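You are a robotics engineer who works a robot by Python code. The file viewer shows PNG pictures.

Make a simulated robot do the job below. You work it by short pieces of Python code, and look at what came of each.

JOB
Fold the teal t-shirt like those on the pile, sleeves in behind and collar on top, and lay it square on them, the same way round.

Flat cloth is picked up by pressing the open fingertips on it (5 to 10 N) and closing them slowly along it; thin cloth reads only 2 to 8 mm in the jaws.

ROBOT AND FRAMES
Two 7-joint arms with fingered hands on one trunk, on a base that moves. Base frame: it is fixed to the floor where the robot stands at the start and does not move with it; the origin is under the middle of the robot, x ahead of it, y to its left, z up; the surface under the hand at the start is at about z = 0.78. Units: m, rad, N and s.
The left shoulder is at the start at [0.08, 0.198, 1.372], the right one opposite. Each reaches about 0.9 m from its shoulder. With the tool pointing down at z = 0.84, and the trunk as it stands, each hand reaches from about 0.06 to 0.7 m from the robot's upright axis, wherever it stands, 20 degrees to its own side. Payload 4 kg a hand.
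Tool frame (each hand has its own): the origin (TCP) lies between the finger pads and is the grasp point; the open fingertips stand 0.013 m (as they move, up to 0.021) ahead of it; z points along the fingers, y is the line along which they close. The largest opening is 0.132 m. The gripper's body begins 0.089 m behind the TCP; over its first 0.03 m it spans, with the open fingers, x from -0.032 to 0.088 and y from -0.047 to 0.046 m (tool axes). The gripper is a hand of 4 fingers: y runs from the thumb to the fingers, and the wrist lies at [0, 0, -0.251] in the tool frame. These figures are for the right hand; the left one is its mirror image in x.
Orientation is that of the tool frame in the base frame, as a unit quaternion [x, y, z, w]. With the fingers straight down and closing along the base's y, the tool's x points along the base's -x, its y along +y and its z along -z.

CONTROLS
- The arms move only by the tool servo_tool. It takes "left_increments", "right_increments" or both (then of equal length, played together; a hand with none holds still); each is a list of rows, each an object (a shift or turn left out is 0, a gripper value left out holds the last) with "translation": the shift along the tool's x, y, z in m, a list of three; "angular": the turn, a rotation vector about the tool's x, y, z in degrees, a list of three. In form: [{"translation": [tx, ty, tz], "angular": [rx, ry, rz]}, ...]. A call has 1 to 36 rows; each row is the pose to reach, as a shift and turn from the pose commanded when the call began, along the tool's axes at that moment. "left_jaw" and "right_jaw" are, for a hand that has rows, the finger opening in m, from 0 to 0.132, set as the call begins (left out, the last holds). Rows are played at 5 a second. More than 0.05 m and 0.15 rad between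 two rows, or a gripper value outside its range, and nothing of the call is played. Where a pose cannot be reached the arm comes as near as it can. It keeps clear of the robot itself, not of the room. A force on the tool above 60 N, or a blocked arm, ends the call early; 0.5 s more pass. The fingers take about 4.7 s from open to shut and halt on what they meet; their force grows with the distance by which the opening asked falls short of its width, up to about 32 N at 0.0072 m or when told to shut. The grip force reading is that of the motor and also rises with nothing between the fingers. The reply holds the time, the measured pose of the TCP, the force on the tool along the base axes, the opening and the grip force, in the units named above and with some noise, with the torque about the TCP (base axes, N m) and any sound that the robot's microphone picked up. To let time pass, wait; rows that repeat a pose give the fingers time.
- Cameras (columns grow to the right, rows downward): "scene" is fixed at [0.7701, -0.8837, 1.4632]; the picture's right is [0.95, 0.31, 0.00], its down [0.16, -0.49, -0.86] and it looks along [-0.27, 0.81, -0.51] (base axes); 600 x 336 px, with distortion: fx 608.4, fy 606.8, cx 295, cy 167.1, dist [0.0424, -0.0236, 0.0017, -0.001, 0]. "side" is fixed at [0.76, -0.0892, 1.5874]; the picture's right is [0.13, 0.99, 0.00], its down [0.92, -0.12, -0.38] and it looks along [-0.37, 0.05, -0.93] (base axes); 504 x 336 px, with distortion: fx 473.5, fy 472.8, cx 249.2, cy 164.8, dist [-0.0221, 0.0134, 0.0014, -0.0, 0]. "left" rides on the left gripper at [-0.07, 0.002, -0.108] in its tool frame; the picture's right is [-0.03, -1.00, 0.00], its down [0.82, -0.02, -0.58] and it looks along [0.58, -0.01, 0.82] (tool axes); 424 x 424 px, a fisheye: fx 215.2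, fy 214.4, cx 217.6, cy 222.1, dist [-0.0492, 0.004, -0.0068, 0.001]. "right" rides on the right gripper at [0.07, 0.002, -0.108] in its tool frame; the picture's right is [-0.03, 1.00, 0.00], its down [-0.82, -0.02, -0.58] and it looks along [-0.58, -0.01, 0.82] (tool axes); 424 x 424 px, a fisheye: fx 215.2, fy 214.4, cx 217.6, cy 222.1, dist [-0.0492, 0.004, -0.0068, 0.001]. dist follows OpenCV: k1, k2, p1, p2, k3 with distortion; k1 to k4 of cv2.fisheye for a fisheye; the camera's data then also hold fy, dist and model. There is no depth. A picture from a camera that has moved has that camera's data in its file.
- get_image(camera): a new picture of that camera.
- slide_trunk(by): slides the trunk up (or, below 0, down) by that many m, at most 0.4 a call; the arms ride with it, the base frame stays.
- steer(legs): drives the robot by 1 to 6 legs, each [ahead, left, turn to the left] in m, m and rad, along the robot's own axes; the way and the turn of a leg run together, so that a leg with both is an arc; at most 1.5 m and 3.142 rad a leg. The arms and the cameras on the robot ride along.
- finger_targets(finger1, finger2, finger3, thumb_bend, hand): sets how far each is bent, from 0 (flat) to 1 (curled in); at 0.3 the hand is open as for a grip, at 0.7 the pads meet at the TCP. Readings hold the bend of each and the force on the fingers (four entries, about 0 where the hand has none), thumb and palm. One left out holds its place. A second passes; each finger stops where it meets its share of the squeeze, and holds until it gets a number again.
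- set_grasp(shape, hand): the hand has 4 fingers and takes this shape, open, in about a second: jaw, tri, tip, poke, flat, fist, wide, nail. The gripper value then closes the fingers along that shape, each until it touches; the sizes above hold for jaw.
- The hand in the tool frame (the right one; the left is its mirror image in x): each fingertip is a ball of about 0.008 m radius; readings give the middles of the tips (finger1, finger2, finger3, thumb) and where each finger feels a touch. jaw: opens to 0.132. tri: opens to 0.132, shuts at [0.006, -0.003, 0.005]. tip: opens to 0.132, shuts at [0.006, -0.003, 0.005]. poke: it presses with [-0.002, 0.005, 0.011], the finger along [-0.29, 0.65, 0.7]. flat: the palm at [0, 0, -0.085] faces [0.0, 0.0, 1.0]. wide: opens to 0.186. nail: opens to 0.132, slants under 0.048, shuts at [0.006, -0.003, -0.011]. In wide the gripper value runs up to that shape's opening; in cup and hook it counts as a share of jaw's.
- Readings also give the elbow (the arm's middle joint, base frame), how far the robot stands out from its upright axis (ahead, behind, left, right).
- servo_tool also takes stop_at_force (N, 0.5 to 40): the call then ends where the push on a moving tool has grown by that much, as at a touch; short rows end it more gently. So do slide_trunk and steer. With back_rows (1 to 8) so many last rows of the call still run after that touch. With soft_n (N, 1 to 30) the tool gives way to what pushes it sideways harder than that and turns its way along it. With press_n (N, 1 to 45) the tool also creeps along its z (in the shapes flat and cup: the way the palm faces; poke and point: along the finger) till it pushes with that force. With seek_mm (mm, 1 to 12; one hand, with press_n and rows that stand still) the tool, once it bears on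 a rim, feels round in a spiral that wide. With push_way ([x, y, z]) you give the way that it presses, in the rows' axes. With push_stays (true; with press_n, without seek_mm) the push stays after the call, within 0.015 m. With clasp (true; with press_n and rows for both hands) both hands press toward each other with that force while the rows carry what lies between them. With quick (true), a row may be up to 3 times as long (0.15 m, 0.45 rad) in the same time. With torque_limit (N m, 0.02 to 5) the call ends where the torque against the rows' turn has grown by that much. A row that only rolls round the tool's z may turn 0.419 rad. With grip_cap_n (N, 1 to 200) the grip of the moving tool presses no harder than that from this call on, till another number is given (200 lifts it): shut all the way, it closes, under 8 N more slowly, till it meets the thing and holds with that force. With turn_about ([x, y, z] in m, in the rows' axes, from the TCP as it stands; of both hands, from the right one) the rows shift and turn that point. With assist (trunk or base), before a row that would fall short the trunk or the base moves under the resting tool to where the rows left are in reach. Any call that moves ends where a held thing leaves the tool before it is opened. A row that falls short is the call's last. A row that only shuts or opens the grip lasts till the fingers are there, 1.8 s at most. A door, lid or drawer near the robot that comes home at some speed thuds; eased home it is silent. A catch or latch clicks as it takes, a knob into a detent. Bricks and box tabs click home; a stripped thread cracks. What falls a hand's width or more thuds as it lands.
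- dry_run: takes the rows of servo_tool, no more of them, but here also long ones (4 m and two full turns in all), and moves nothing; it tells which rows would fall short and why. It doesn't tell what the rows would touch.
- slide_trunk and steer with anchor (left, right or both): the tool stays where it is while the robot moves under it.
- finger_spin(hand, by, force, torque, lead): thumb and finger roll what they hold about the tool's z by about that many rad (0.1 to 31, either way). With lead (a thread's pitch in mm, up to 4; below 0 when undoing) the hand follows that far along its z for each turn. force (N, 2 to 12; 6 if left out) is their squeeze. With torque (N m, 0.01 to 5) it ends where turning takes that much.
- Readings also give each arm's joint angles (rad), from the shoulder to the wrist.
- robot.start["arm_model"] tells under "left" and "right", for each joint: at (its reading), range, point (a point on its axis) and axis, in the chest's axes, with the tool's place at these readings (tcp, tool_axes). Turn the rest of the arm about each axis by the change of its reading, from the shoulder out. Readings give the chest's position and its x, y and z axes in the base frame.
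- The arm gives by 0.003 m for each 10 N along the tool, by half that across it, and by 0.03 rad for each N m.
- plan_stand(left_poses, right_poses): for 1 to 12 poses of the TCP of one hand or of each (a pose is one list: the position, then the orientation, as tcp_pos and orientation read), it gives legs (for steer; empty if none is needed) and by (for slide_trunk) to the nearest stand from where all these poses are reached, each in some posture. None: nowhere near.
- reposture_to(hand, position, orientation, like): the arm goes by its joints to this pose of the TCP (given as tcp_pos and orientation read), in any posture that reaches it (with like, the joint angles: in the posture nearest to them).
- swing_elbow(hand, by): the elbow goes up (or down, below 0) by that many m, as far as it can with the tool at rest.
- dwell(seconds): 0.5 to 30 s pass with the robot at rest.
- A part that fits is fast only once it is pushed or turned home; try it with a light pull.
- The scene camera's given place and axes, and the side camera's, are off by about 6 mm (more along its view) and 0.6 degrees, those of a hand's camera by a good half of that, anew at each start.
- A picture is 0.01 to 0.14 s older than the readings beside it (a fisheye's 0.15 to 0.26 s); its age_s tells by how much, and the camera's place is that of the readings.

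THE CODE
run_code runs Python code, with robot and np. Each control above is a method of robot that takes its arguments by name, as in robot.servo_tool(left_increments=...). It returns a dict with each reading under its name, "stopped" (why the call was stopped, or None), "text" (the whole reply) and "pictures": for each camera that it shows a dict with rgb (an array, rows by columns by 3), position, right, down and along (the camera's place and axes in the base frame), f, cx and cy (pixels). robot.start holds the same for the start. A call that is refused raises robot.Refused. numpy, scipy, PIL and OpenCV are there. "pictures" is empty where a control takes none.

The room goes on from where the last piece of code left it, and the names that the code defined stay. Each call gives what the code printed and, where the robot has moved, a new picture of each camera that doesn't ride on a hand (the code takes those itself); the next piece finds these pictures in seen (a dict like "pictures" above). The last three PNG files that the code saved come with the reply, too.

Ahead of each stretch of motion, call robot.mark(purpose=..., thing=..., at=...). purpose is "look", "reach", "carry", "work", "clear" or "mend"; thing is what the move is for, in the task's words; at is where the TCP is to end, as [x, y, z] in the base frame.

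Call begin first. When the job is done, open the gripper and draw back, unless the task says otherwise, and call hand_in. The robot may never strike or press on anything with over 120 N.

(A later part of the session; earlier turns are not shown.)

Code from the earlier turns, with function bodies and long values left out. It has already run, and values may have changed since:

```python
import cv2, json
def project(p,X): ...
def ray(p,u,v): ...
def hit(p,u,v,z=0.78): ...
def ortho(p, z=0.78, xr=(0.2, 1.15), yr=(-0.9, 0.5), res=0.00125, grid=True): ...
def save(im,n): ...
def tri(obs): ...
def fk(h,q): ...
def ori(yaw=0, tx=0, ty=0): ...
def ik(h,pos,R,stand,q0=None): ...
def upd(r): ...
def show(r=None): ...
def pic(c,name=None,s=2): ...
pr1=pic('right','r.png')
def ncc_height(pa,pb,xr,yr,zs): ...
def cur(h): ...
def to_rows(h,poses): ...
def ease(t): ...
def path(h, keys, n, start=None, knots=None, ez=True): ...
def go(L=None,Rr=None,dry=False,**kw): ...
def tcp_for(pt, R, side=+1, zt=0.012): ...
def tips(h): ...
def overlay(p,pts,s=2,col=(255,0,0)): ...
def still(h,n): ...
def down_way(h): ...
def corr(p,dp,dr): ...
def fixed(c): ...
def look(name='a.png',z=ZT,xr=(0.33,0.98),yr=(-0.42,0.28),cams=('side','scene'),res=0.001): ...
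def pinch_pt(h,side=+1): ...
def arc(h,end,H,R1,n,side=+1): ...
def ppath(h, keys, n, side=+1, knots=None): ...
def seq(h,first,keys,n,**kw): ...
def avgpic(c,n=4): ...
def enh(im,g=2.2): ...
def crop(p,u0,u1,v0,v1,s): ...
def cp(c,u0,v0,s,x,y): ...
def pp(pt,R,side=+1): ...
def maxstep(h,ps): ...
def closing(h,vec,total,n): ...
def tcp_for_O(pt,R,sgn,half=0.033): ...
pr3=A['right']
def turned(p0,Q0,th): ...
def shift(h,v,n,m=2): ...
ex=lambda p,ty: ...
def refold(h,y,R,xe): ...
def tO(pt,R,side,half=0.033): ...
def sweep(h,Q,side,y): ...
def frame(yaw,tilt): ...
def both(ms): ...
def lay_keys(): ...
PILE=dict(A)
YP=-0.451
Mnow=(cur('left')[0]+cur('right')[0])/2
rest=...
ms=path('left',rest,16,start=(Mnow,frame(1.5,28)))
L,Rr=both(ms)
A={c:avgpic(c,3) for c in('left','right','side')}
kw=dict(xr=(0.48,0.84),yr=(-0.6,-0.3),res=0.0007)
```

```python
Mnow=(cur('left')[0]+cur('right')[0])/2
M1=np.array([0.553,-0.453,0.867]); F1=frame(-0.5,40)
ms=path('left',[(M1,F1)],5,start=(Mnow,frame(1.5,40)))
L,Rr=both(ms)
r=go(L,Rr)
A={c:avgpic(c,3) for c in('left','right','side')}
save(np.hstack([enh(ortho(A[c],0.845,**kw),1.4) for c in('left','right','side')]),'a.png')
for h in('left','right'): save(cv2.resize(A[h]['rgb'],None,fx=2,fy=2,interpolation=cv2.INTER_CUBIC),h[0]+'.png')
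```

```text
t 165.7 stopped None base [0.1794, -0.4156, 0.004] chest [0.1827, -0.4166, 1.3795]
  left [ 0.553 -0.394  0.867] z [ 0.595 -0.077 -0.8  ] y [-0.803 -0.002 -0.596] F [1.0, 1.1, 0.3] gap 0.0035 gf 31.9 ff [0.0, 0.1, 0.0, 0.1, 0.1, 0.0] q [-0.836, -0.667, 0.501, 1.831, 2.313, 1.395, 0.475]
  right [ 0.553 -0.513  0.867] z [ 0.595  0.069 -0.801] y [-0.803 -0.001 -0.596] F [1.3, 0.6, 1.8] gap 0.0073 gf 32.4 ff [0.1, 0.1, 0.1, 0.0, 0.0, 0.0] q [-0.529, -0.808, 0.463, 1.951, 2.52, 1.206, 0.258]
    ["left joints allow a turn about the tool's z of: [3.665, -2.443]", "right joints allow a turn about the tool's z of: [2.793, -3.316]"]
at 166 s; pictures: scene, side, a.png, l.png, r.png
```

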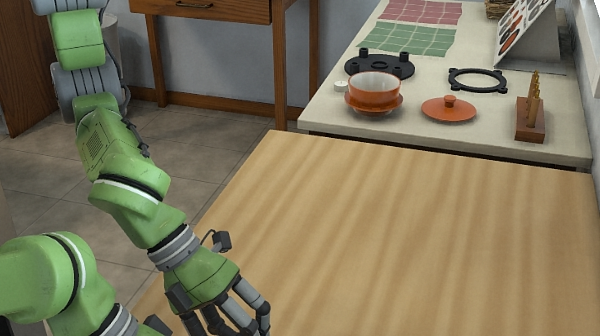

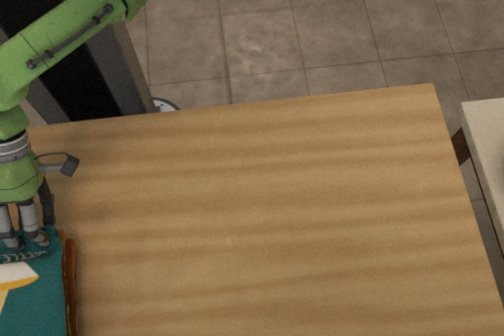

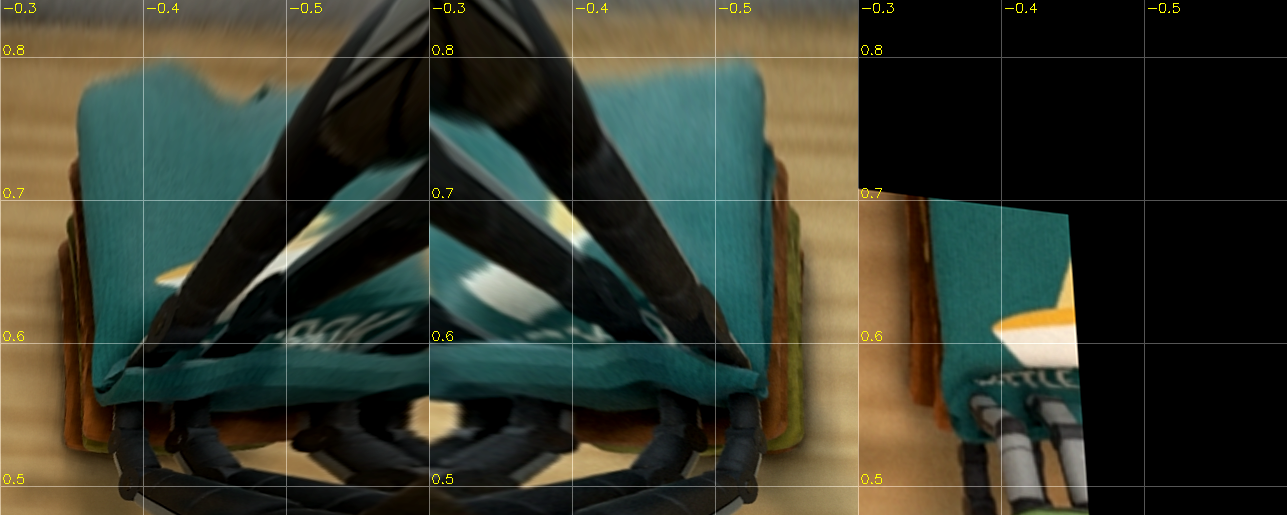

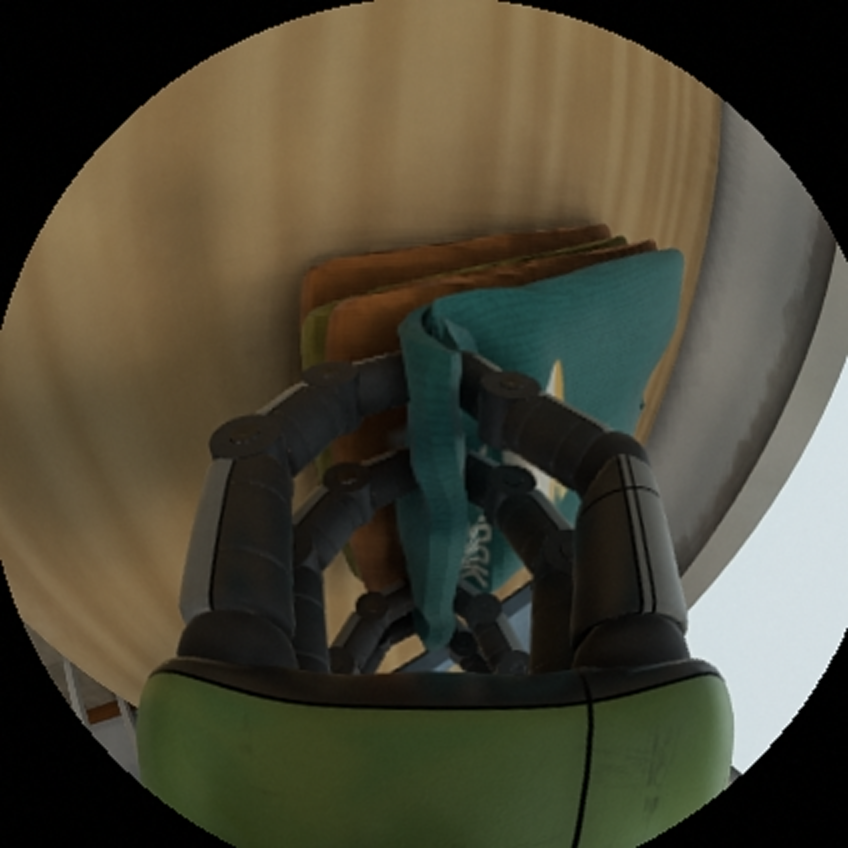

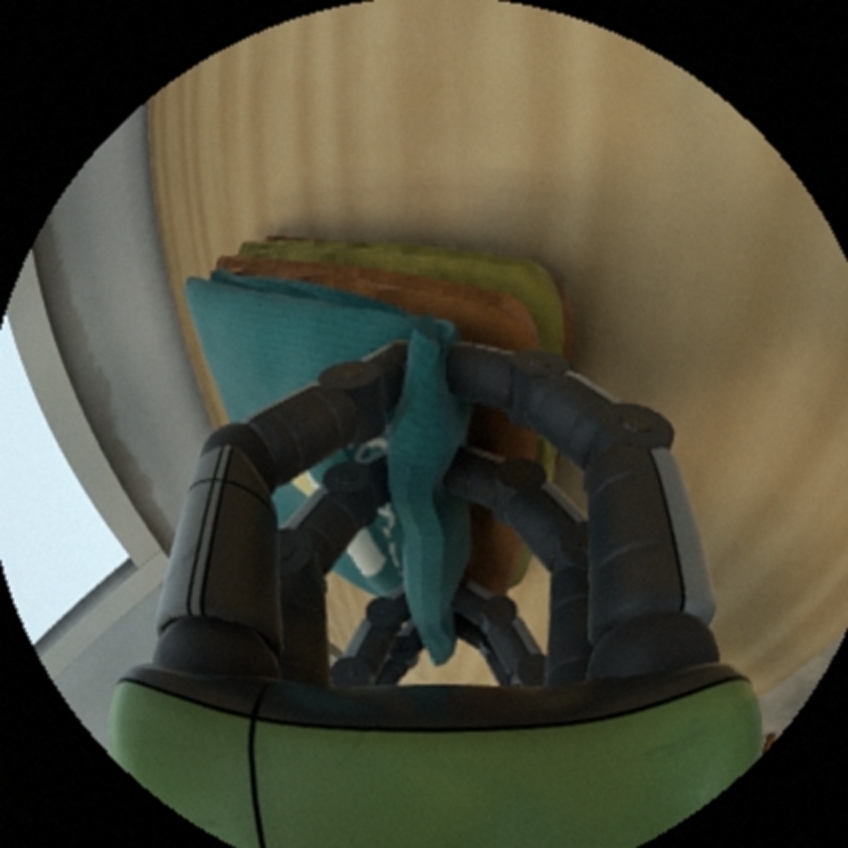

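```python
Mnow=(cur('left')[0]+cur('right')[0])/2
first=[(Mnow+[0,0,0.0005*(i+1)],F1) for i in range(6)]
ms=first+path('left',[(np.array([0.52,-0.453,0.864]),frame(-0.5,30)),(np.array([0.488,-0.453,0.863]),frame(-0.5,22)),(np.array([0.47,-0.453,0.90]),frame(-0.5,20)),(np.array([0.53,-0.453,1.02]),frame(-0.5,20))],22,start=first[-1],knots=[0,0.27,0.48,0.66,1])
L,Rr=both(ms)
d=go(L,Rr,dry=True)
if 'every row is in reach' in d['text']:
    robot.mark(purpose='clear',thing='folded teal t-shirt on the pile',at=L[-1][0].tolist())
    r=go(L,Rr,left_jaw=0.036,right_jaw=0.036)
    A={c:avgpic(c,3) for c in('left','right','side')}
    save(np.hstack([enh(ortho(A[c],0.85,**kw),1.4) for c in('left','right','side')]),'a.png')
    for h in('left','right'): save(cv2.resize(A[h]['rgb'],None,fx=2,fy=2,interpolation=cv2.INTER_CUBIC),h[0]+'.png')
```

```text
every row is in reach
left fingertips at the last pose, as now bent (base frame): [[0.522, -0.375, 1.012], [0.522, -0.411, 1.014], [0.541, -0.412, 1.018], [0.541, -0.375, 1.016]]
right fingertips at the last pose, as now bent (base frame): [[0.522, -0.53, 1.014], [0.522, -0.494, 1.015], [0.54, -0.494, 1.019], [0.539, -0.531, 1.016]]
t 172.7 stopped None base [0.1793, -0.4156, 0.004] chest [0.1831, -0.4166, 1.3795]
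  left [ 0.531 -0.394  1.02 ] z [ 0.273 -0.074 -0.959] y [-0.961  0.018 -0.275] F [-0.8, 0.4, -0.9] gap 0.0371 gf 0.0 ff [0.1, 0.0, 0.0, 0.1, 0.0, 0.0] q [-0.67, -0.773, 1.178, 1.763, 2.086, 2.44, -0.36]
  right [ 0.529 -0.512  1.02 ] z [ 0.281  0.07  -0.957] y [-0.96   0.003 -0.281] F [-1.5, -0.1, -0.2] gap 0.0371 gf 0.1 ff [0.0, 0.0, 0.1, 0.0, 0.1, 0.0] q [-0.398, -0.852, 1.056, 1.99, 2.145, 2.45, -0.571]
    ["left joints allow a turn about the tool's z of: [2.793, -3.665]", "right joints allow a turn about the tool's z of: [3.84, -2.618]"]
at 173 s; pictures: scene, side, a.png, l.png, r.png
```

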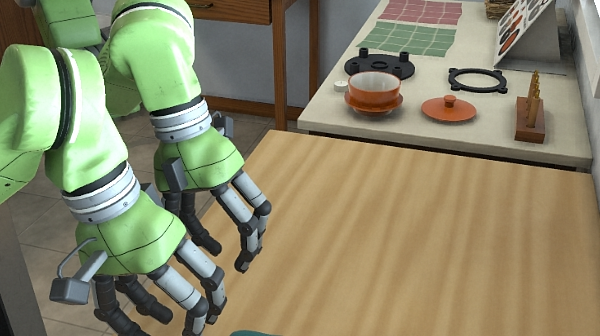

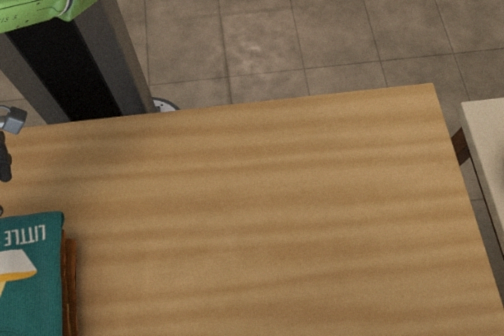

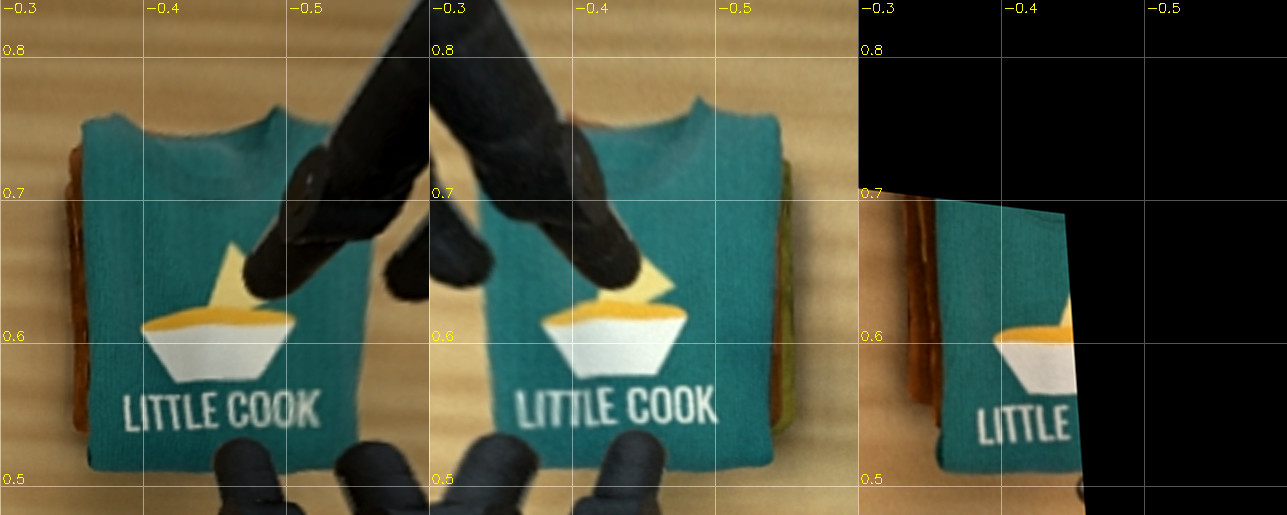

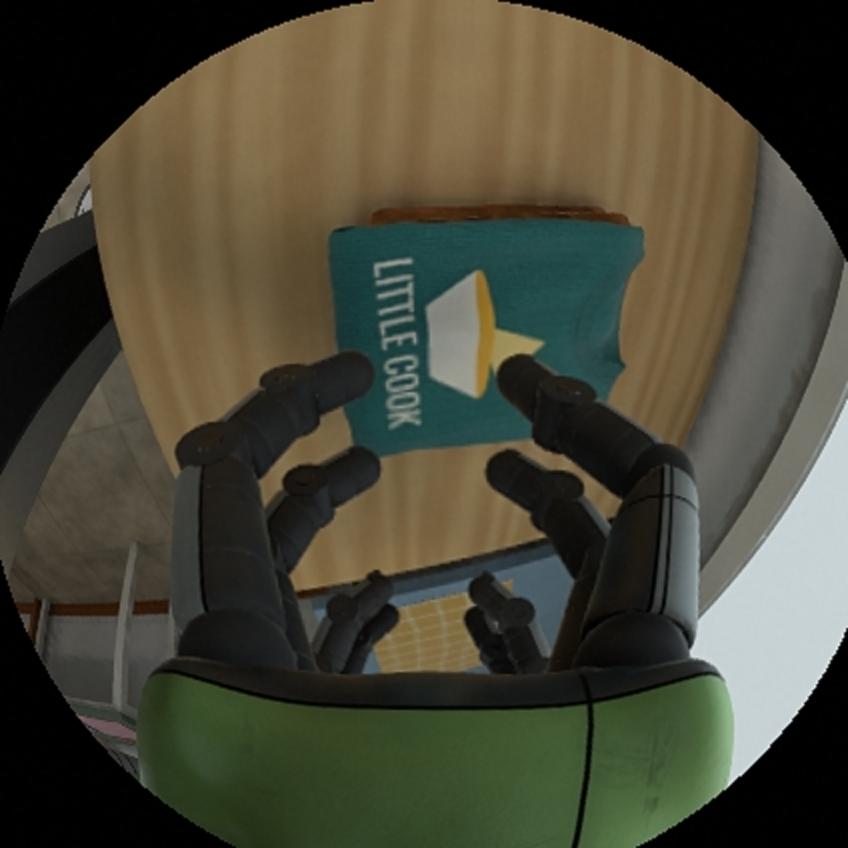

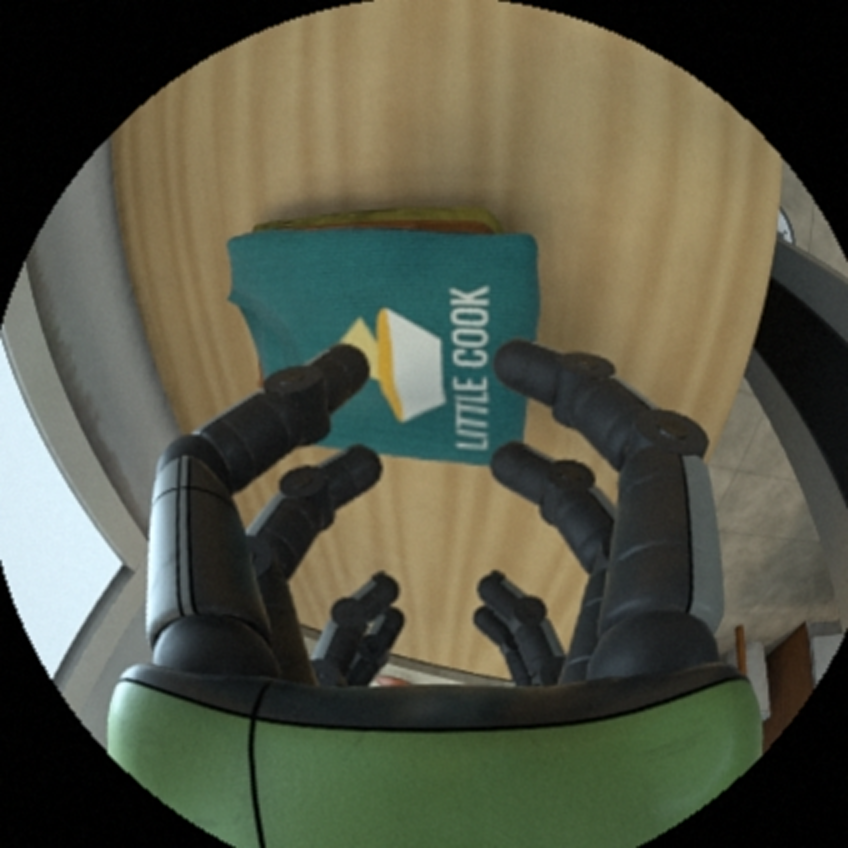

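```python
def T(a,b,pa=A['left'],pb=A['right']): 
    X,e=tri([(pa,a[0]/2-.25,a[1]/2-.25),(pb,b[0]/2-.25,b[1]/2-.25)]); return X,np.round(e,1).tolist()
print('fold L',tri([(A['left'],331/2,232/2),(A['side'],62,212.5)]))
print('bowl corners',T((478,270),(399,421)),T((480,398),(383,308)))
print('text',T((375,261),(488,449)),T((389,426),(489,287)))
print('collar tip R',T((625,366),(229,298)))
for z in(0.845,0.85,0.855):
    print(z,'fold',hit(A['left'],330/2,240/2,z),hit(A['left'],335/2,320/2,z),hit(A['right'],538/2,245/2,z),hit(A['right'],539/2,310/2,z),'shoulders',hit(A['left'],643/2,229/2,z),hit(A['right'],228/2,241/2,z))
# the pile's top shirt, from the pictures before laying
print('pile fold',hit(PILE['right'],553/2,165/2,0.828),hit(PILE['right'],556/2,215/2,0.828),hit(pr1,250/2,190/2,0.828),hit(pr1,150/2,222/2,0.828))
print('pile shoulders',hit(PILE['right'],314/2,162/2,0.832),hit(PILE['left'],552/2,256/2,0.832))
save(np.hstack([crop(A['left'],150,340,90,240,4),crop(A['right'],100,290,90,240,4)]),'b.png')
save(crop(A['side'],0,110,190,336,6),'c.png')
```

```text
fold L (array([ 0.512, -0.362,  0.843]), [array([-1.1, -1.6]), array([-1.6,  0.8])])
bowl corners (array([ 0.606, -0.393,  0.868]), [[1.8, 0.2], [1.5, -0.1]]) (array([ 0.608, -0.49 ,  0.874]), [[0.6, 0.1], [0.7, -0.1]])
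text (array([ 0.536, -0.381,  0.87 ]), [[-0.1, 0.0], [-0.1, -0.0]]) (array([ 0.54 , -0.507,  0.867]), [[0.5, -0.0], [0.6, 0.0]])
collar tip R (array([ 0.764, -0.491,  0.854]), [[0.7, 0.3], [0.7, -0.2]])
0.845 fold [ 0.512 -0.37   0.845] [ 0.511 -0.427  0.845] [ 0.513 -0.532  0.845] [ 0.51  -0.487  0.845] shoulders [ 0.761 -0.36   0.845] [ 0.762 -0.541  0.845]
0.85 fold [ 0.512 -0.369  0.85 ] [ 0.511 -0.425  0.85 ] [ 0.513 -0.534  0.85 ] [ 0.509 -0.489  0.85 ] shoulders [ 0.756 -0.359  0.85 ] [ 0.757 -0.542  0.85 ]
0.855 fold [ 0.512 -0.368  0.855] [ 0.51  -0.423  0.855] [ 0.513 -0.535  0.855] [ 0.509 -0.491  0.855] shoulders [ 0.751 -0.358  0.855] [ 0.752 -0.543  0.855]
pile fold [ 0.542 -0.538  0.828] [ 0.537 -0.493  0.828] [ 0.534 -0.41   0.828] [ 0.537 -0.51   0.828]
pile shoulders [ 0.758 -0.54   0.832] [ 0.757 -0.358  0.832]
at 173 s; pictures: b.png, c.png
```

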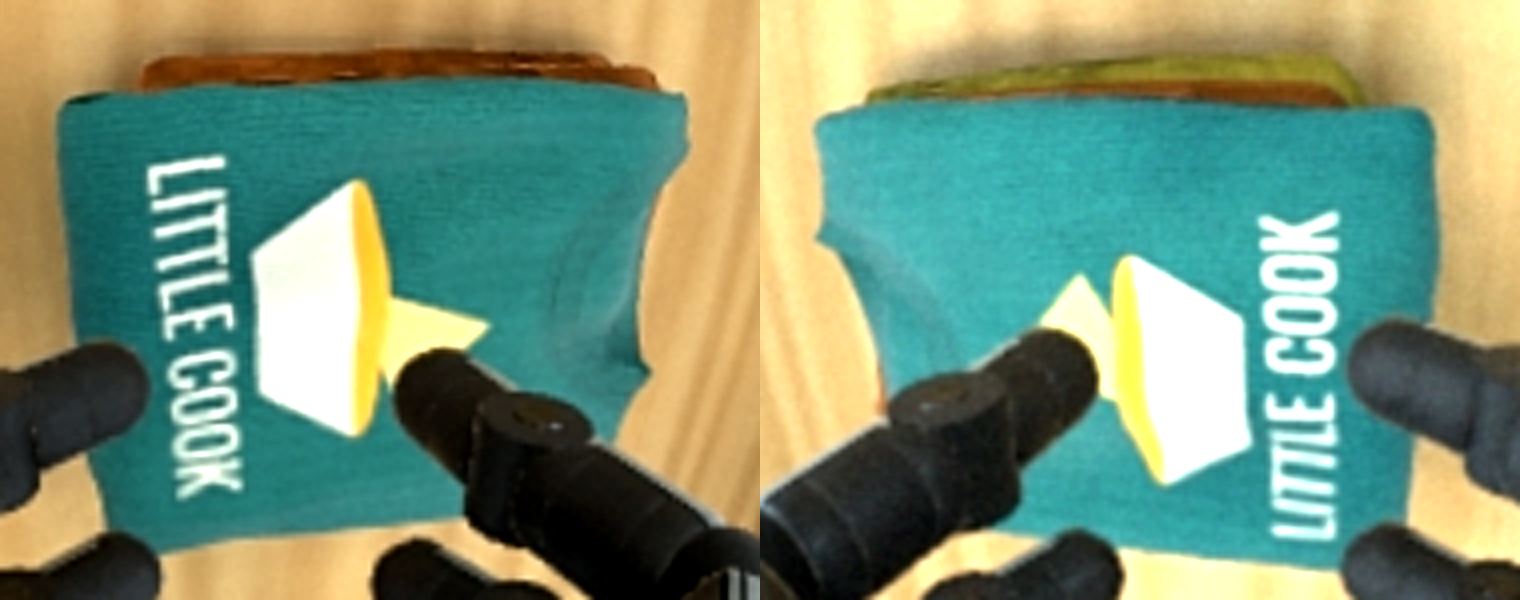

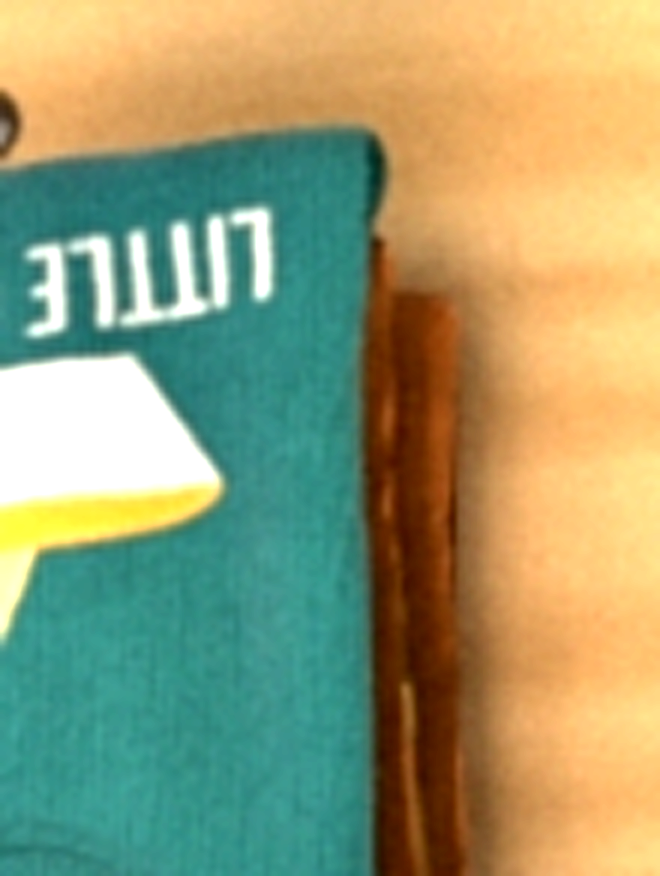

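```python
Mnow=(cur('left')[0]+cur('right')[0])/2
Fp=frame(0,38); yp=-0.451
a=path('left',[(np.array([0.475,yp,0.915]),frame(0,33)),(np.array([0.468,yp,0.832]),Fp)],12,start=(Mnow,frame(-0.5,20)))
b=path('left',[(np.array([0.498,yp,0.832]),Fp)],7,start=a[-1])
L,Rr=both(a+b)
d=go(L,Rr,dry=True); print(maxstep('left',L))
```

```text
every row is in reach
left fingertips at the last pose, as now bent (base frame): [[0.48, -0.373, 0.813], [0.479, -0.409, 0.815], [0.522, -0.409, 0.844], [0.523, -0.372, 0.842]]
right fingertips at the last pose, as now bent (base frame): [[0.48, -0.528, 0.811], [0.479, -0.492, 0.814], [0.522, -0.492, 0.843], [0.523, -0.528, 0.841]]
(np.float64(0.022513470702518603), 0.042841987150086705)
at 173 s; pictures: scene, side
```

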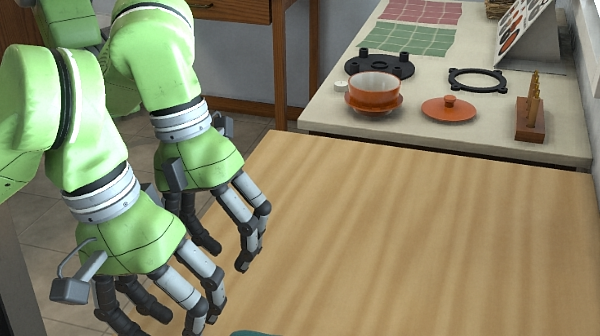

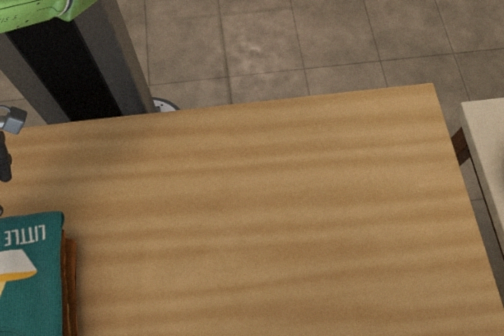

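```python
robot.mark(purpose='work',thing='square the teal t-shirt on the pile',at=L[-1][0].tolist())
r=go(L,Rr)
A={c:avgpic(c,3) for c in('left','right','side')}
save(np.hstack([enh(ortho(A[c],0.85,**kw),1.4) for c in('left','right','side')]),'a.png')
for h in('left','right'): save(cv2.resize(A[h]['rgb'],None,fx=2,fy=2,interpolation=cv2.INTER_CUBIC),h[0]+'.png')
```

```text
t 176.8 stopped None base [0.1793, -0.4156, 0.004] chest [0.1821, -0.4165, 1.3795]
  left [ 0.497 -0.391  0.833] z [ 0.56  -0.071 -0.826] y [-0.827  0.003 -0.561] F [-1.7, 1.4, 0.6] gap 0.0371 gf 0.1 ff [0.0, 0.0, 0.1, 0.0, 0.0, 0.1] q [-1.026, -0.689, 0.387, 1.864, 2.241, 1.426, 0.681]
  right [ 0.498 -0.51   0.832] z [ 0.559  0.079 -0.825] y [-0.827 -0.004 -0.562] F [-4.1, 0.3, -0.1] gap 0.0371 gf 0.0 ff [0.1, 0.1, 0.1, 0.1, 0.0, 0.1] q [-0.721, -0.768, 0.202, 2.061, 2.436, 1.189, 0.496]
    ["left joints allow a turn about the tool's z of: [3.84, -2.269]", "right joints allow a turn about the tool's z of: [2.443, -3.491]"]
at 177 s; pictures: scene, side, a.png, l.png, r.png
```

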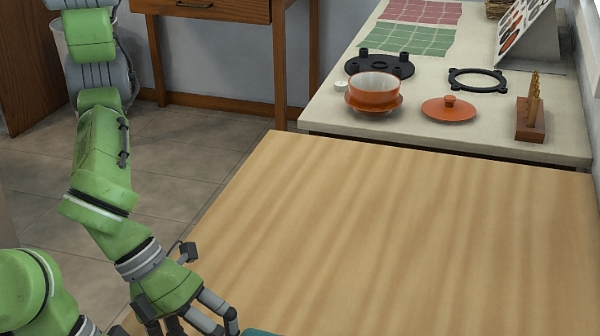

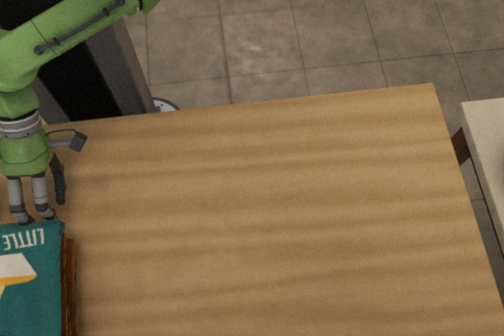

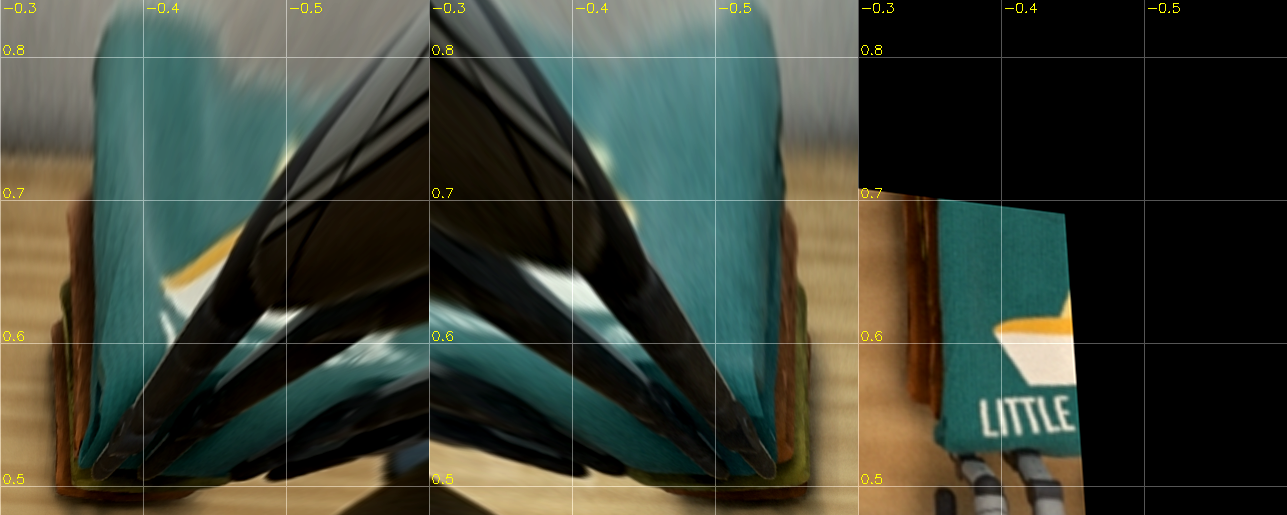

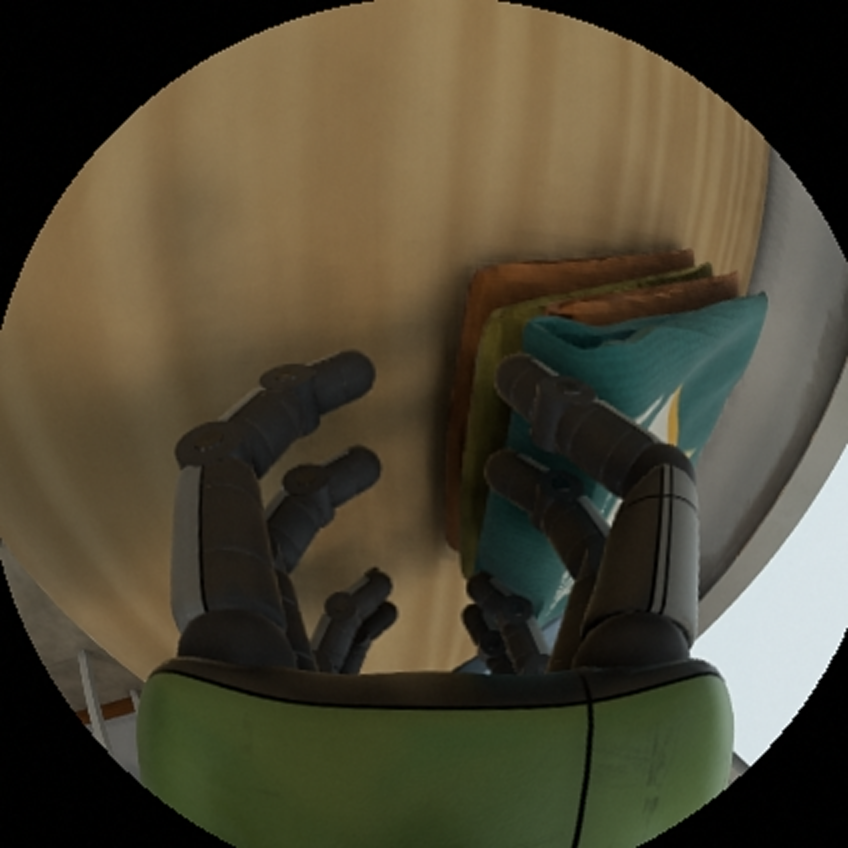

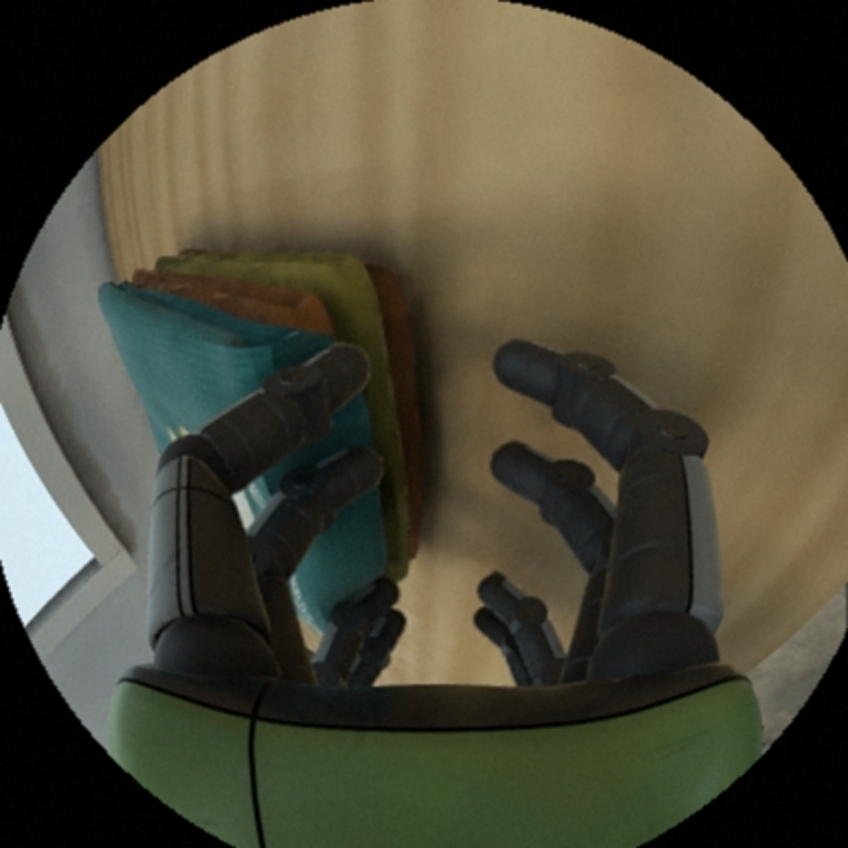

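```python
Mnow=(cur('left')[0]+cur('right')[0])/2
ms=path('left',[(np.array([0.474,yp,0.842]),Fp),(np.array([0.478,yp,0.92]),frame(0,30)),(np.array([0.53,yp,1.02]),frame(0,20))],15,start=(Mnow,Fp),knots=[0,0.22,0.58,1])
L,Rr=both(ms)
robot.mark(purpose='clear',thing='folded teal t-shirt on the pile',at=L[-1][0].tolist())
r=go(L,Rr)
A={c:avgpic(c,3) for c in('left','right','side','scene')}
save(np.hstack([enh(ortho(A[c],0.85,**kw),1.4) for c in('left','right','side')]),'a.png')
save(np.hstack([crop(A['left'],150,340,90,240,4),crop(A['right'],100,290,90,240,4)]),'b.png')
save(crop(A['side'],0,110,190,336,6),'c.png')
```

```text
t 180.6 stopped None base [0.1794, -0.4156, 0.004] chest [0.1832, -0.4166, 1.3795]
  left [ 0.53  -0.391  1.02 ] z [ 0.281 -0.073 -0.957] y [-0.96   0.002 -0.282] F [1.2, 1.0, -0.6] gap 0.0378 gf 0.0 ff [0.0, 0.0, 0.1, 0.1, 0.0, 0.0] q [-0.668, -0.752, 1.131, 1.806, 2.065, 2.463, -0.363]
  right [ 0.53 -0.51  1.02] z [ 0.281  0.068 -0.957] y [-0.96  -0.003 -0.282] F [-1.9, 0.2, -1.7] gap 0.0371 gf 0.0 ff [0.1, 0.1, 0.1, 0.0, 0.0, 0.1] q [-0.407, -0.82, 1.025, 2.005, 2.117, 2.482, -0.595]
    ["left joints allow a turn about the tool's z of: [2.793, -3.665]", "right joints allow a turn about the tool's z of: [3.84, -2.618]"]
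at 181 s; pictures: scene, side, a.png, b.png, c.png
```

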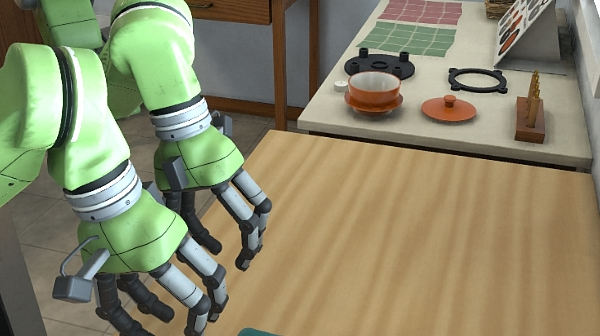

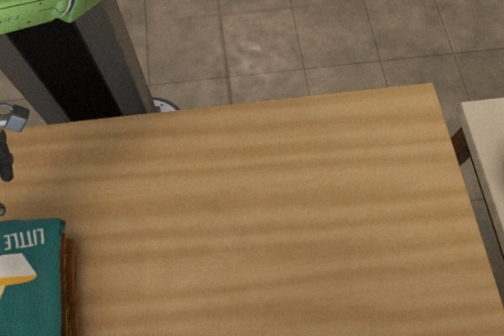

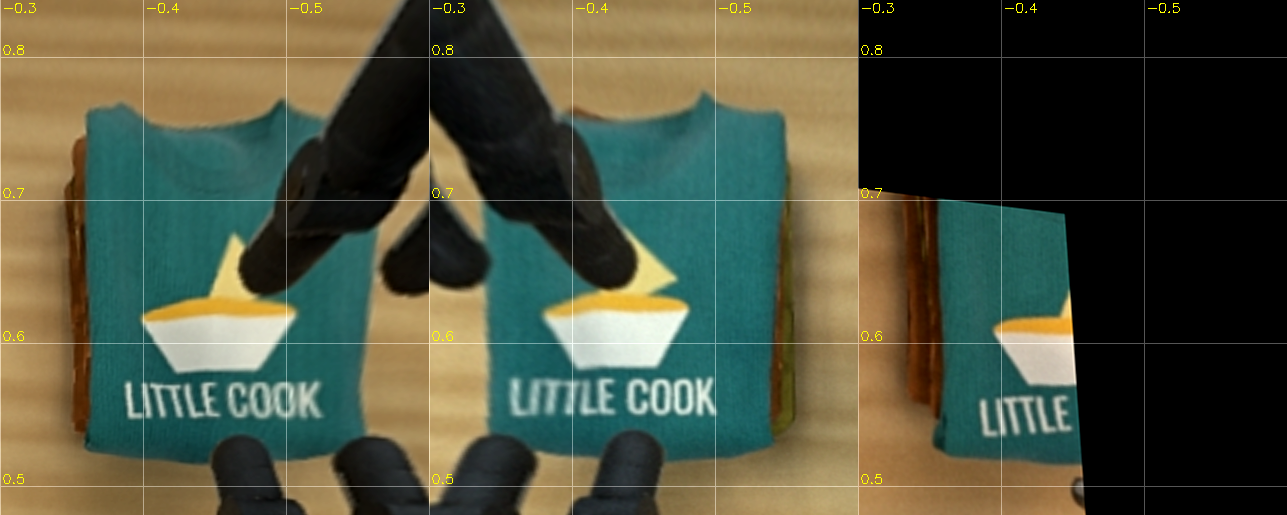

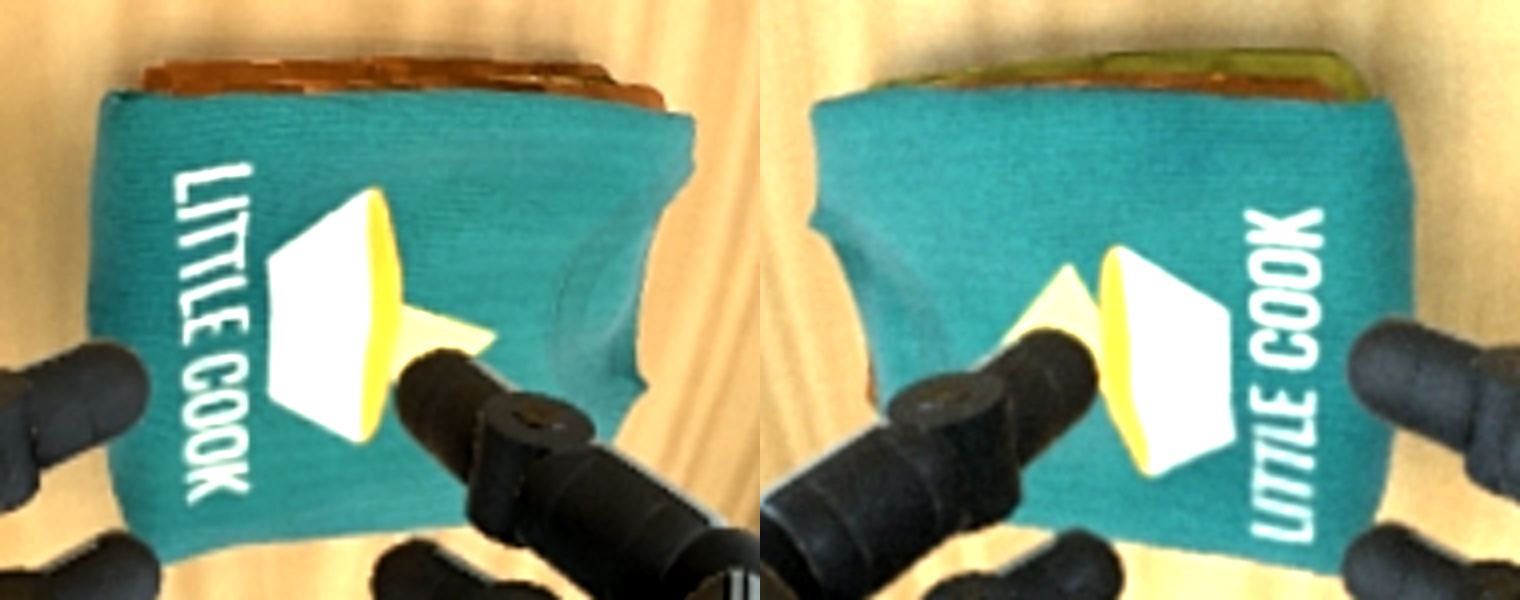

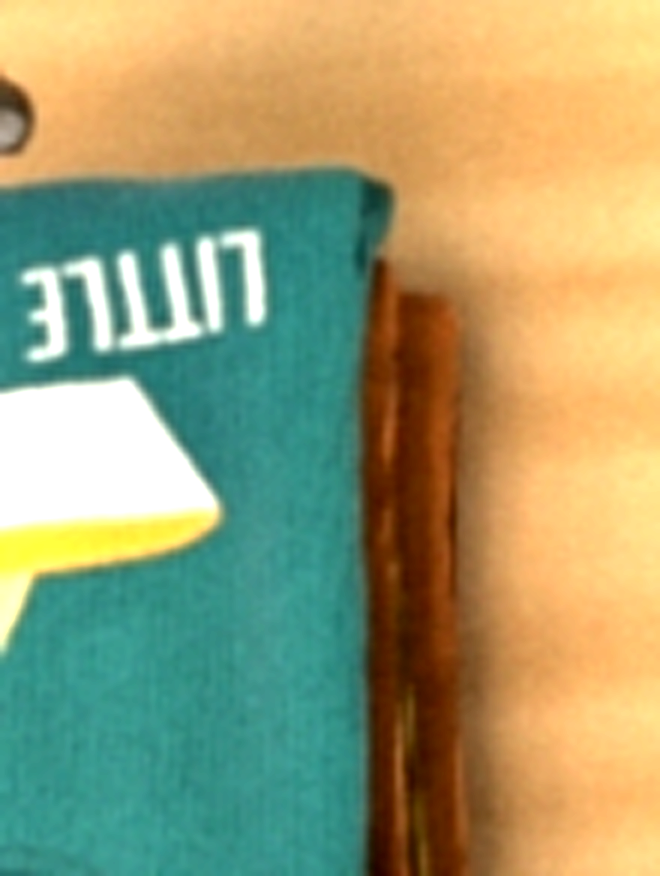

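```python
def best_h(pa,pb,xr,yr,zs=np.arange(0.83,0.905,0.002)):
    o=ncc_height(pa,pb,xr,yr,zs); b=max(o,key=lambda t:t[1]); return float(b[0]),float(b[1])
for nm,xr,yr in [('text L',(0.535,0.575),(-0.44,-0.385)),('text R',(0.54,0.575),(-0.51,-0.45)),('bowl L',(0.57,0.625),(-0.44,-0.385)),('bowl R',(0.57,0.625),(-0.505,-0.45))]:
    print(nm,'L-R',best_h(A['left'],A['right'],xr,yr), 'L-side',best_h(A['left'],A['side'],xr,yr) if 'L' in nm[-1] else '', 'R-side',best_h(A['right'],A['side'],xr,yr) if 'L' in nm[-1] else '')
print('orange before: ',best_h(pr1,pr3,(0.59,0.655),(-0.49,-0.40),np.arange(0.81,0.87,0.002)))
sc=A['scene']; print('scene top edge',[hit(sc,255,329,z) for z in(0.86,0.87,0.88)])
```

```text
text L L-R (0.83, 0.557) L-side (0.832, -0.036) R-side (0.868, 0.446)
text R L-R (0.868, 0.633) L-side  R-side 
bowl L L-R (0.866, 0.911) L-side (0.868, 0.891) R-side (0.866, 0.815)
bowl R L-R (0.872, 0.944) L-side  R-side 
orange before:  (0.834, 0.874)
scene top edge [array([ 0.539, -0.35 ,  0.86 ]), array([ 0.543, -0.359,  0.87 ]), array([ 0.547, -0.368,  0.88 ])]
at 181 s; pictures: none, as the robot has not moved
```

```python
pl,Ql=cur('left'); pr,Qr=cur('right')
L=path('left',[(np.array([0.47,-0.345,1.05]),Ql)],17); Rr=path('right',[(np.array([0.47,-0.545,1.05]),Qr)],17)
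d=go(L,Rr,dry=True)
if 'every row is in reach' in d['text']:
    robot.mark(purpose='clear',thing='pile of t-shirts',at=L[-1][0].tolist())
    r=go(L,Rr,left_jaw=0.132,right_jaw=0.132)
A={c:avgpic(c,3) for c in('left','right','side')}
save(np.hstack([enh(ortho(A[c],0.85,**kw),1.4) for c in('left','right','side')]),'a.png')
for h in('left','right'): save(cv2.resize(A[h]['rgb'],None,fx=2,fy=2,interpolation=cv2.INTER_CUBIC),h[0]+'.png')
```

```text
every row is in reach
left fingertips at the last pose, as now bent (base frame): [[0.447, -0.327, 1.037], [0.446, -0.363, 1.039], [0.496, -0.363, 1.054], [0.497, -0.326, 1.051]]
right fingertips at the last pose, as now bent (base frame): [[0.447, -0.562, 1.035], [0.446, -0.526, 1.038], [0.496, -0.526, 1.053], [0.497, -0.563, 1.05]]
t 184.4 stopped None base [0.1794, -0.4156, 0.004] chest [0.1823, -0.4165, 1.377]
  left [ 0.47  -0.345  1.051] z [ 0.283 -0.073 -0.956] y [-0.959  0.002 -0.284] F [0.0, 0.7, 0.1] gap 0.1305 gf 0.1 ff [0.1, 0.0, 0.0, 0.0, 0.0, 0.0] q [-0.672, -1.065, 1.197, 2.093, 1.998, 2.543, -0.429]
  right [ 0.47  -0.544  1.049] z [ 0.283  0.071 -0.956] y [-0.959 -0.005 -0.284] F [0.2, -0.5, -1.1] gap 0.1319 gf 0.0 ff [0.0, 0.1, 0.0, 0.1, 0.1, 0.0] q [-0.358, -1.059, 1.03, 2.279, 2.072, 2.56, -0.7]
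    ["left joints allow a turn about the tool's z of: [2.618, -3.665]", "right joints allow a turn about the tool's z of: [3.84, -2.269]"]
at 184 s; pictures: scene, side, a.png, l.png, r.png
```

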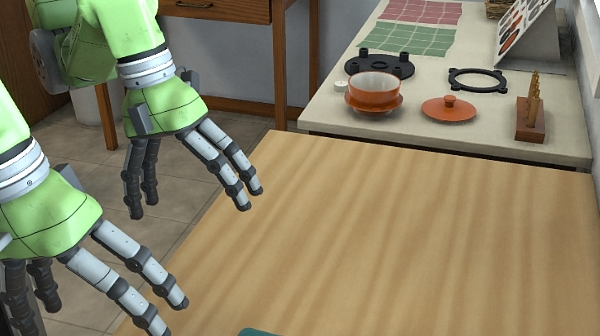

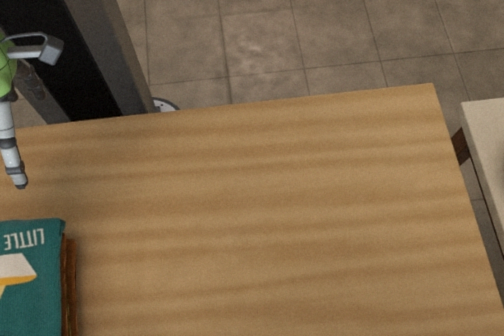

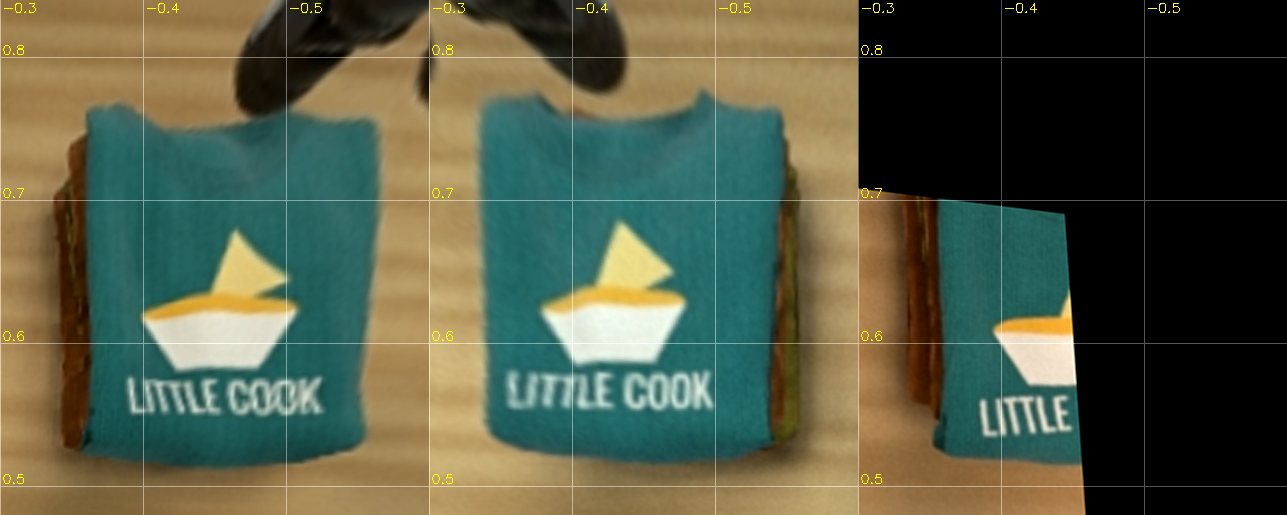

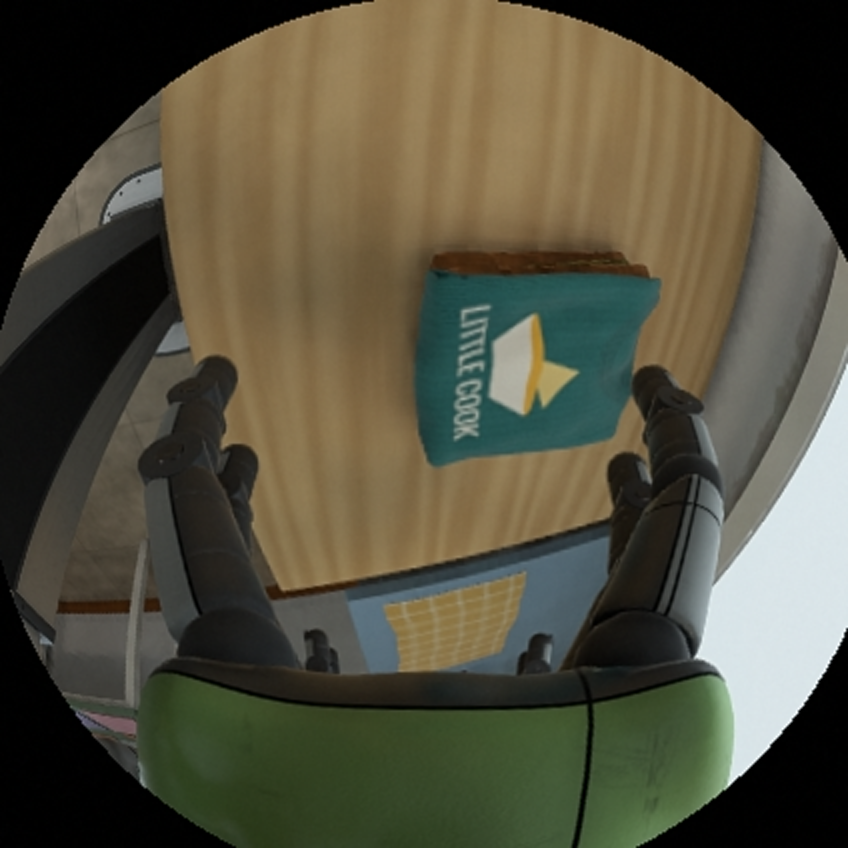

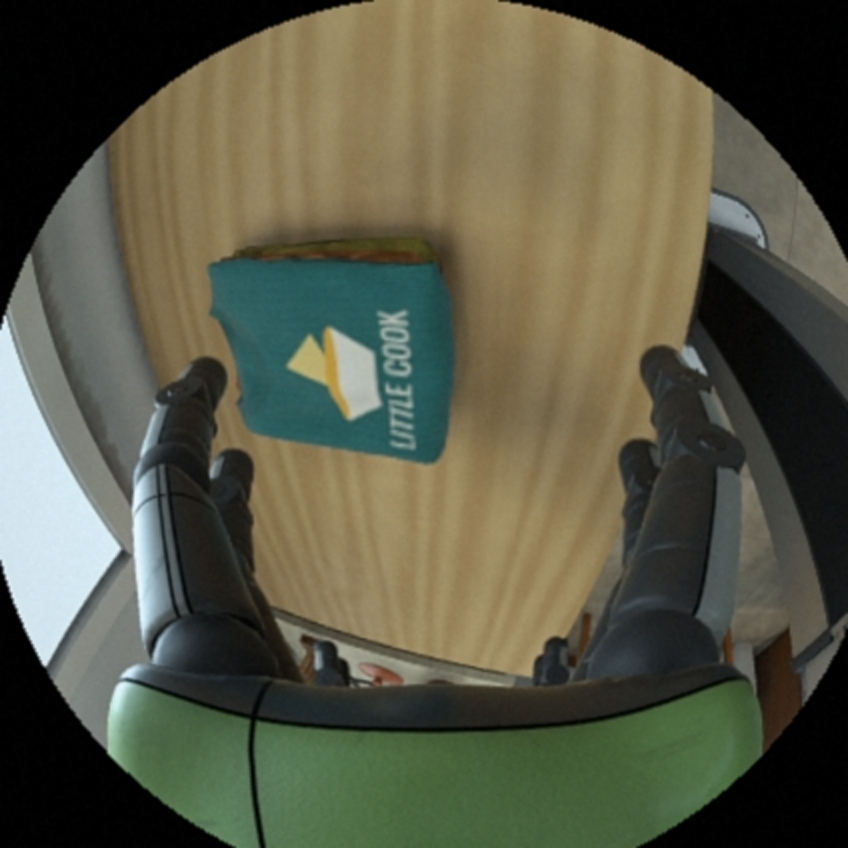

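Request:
hand_in()

```text
Handed in.
```

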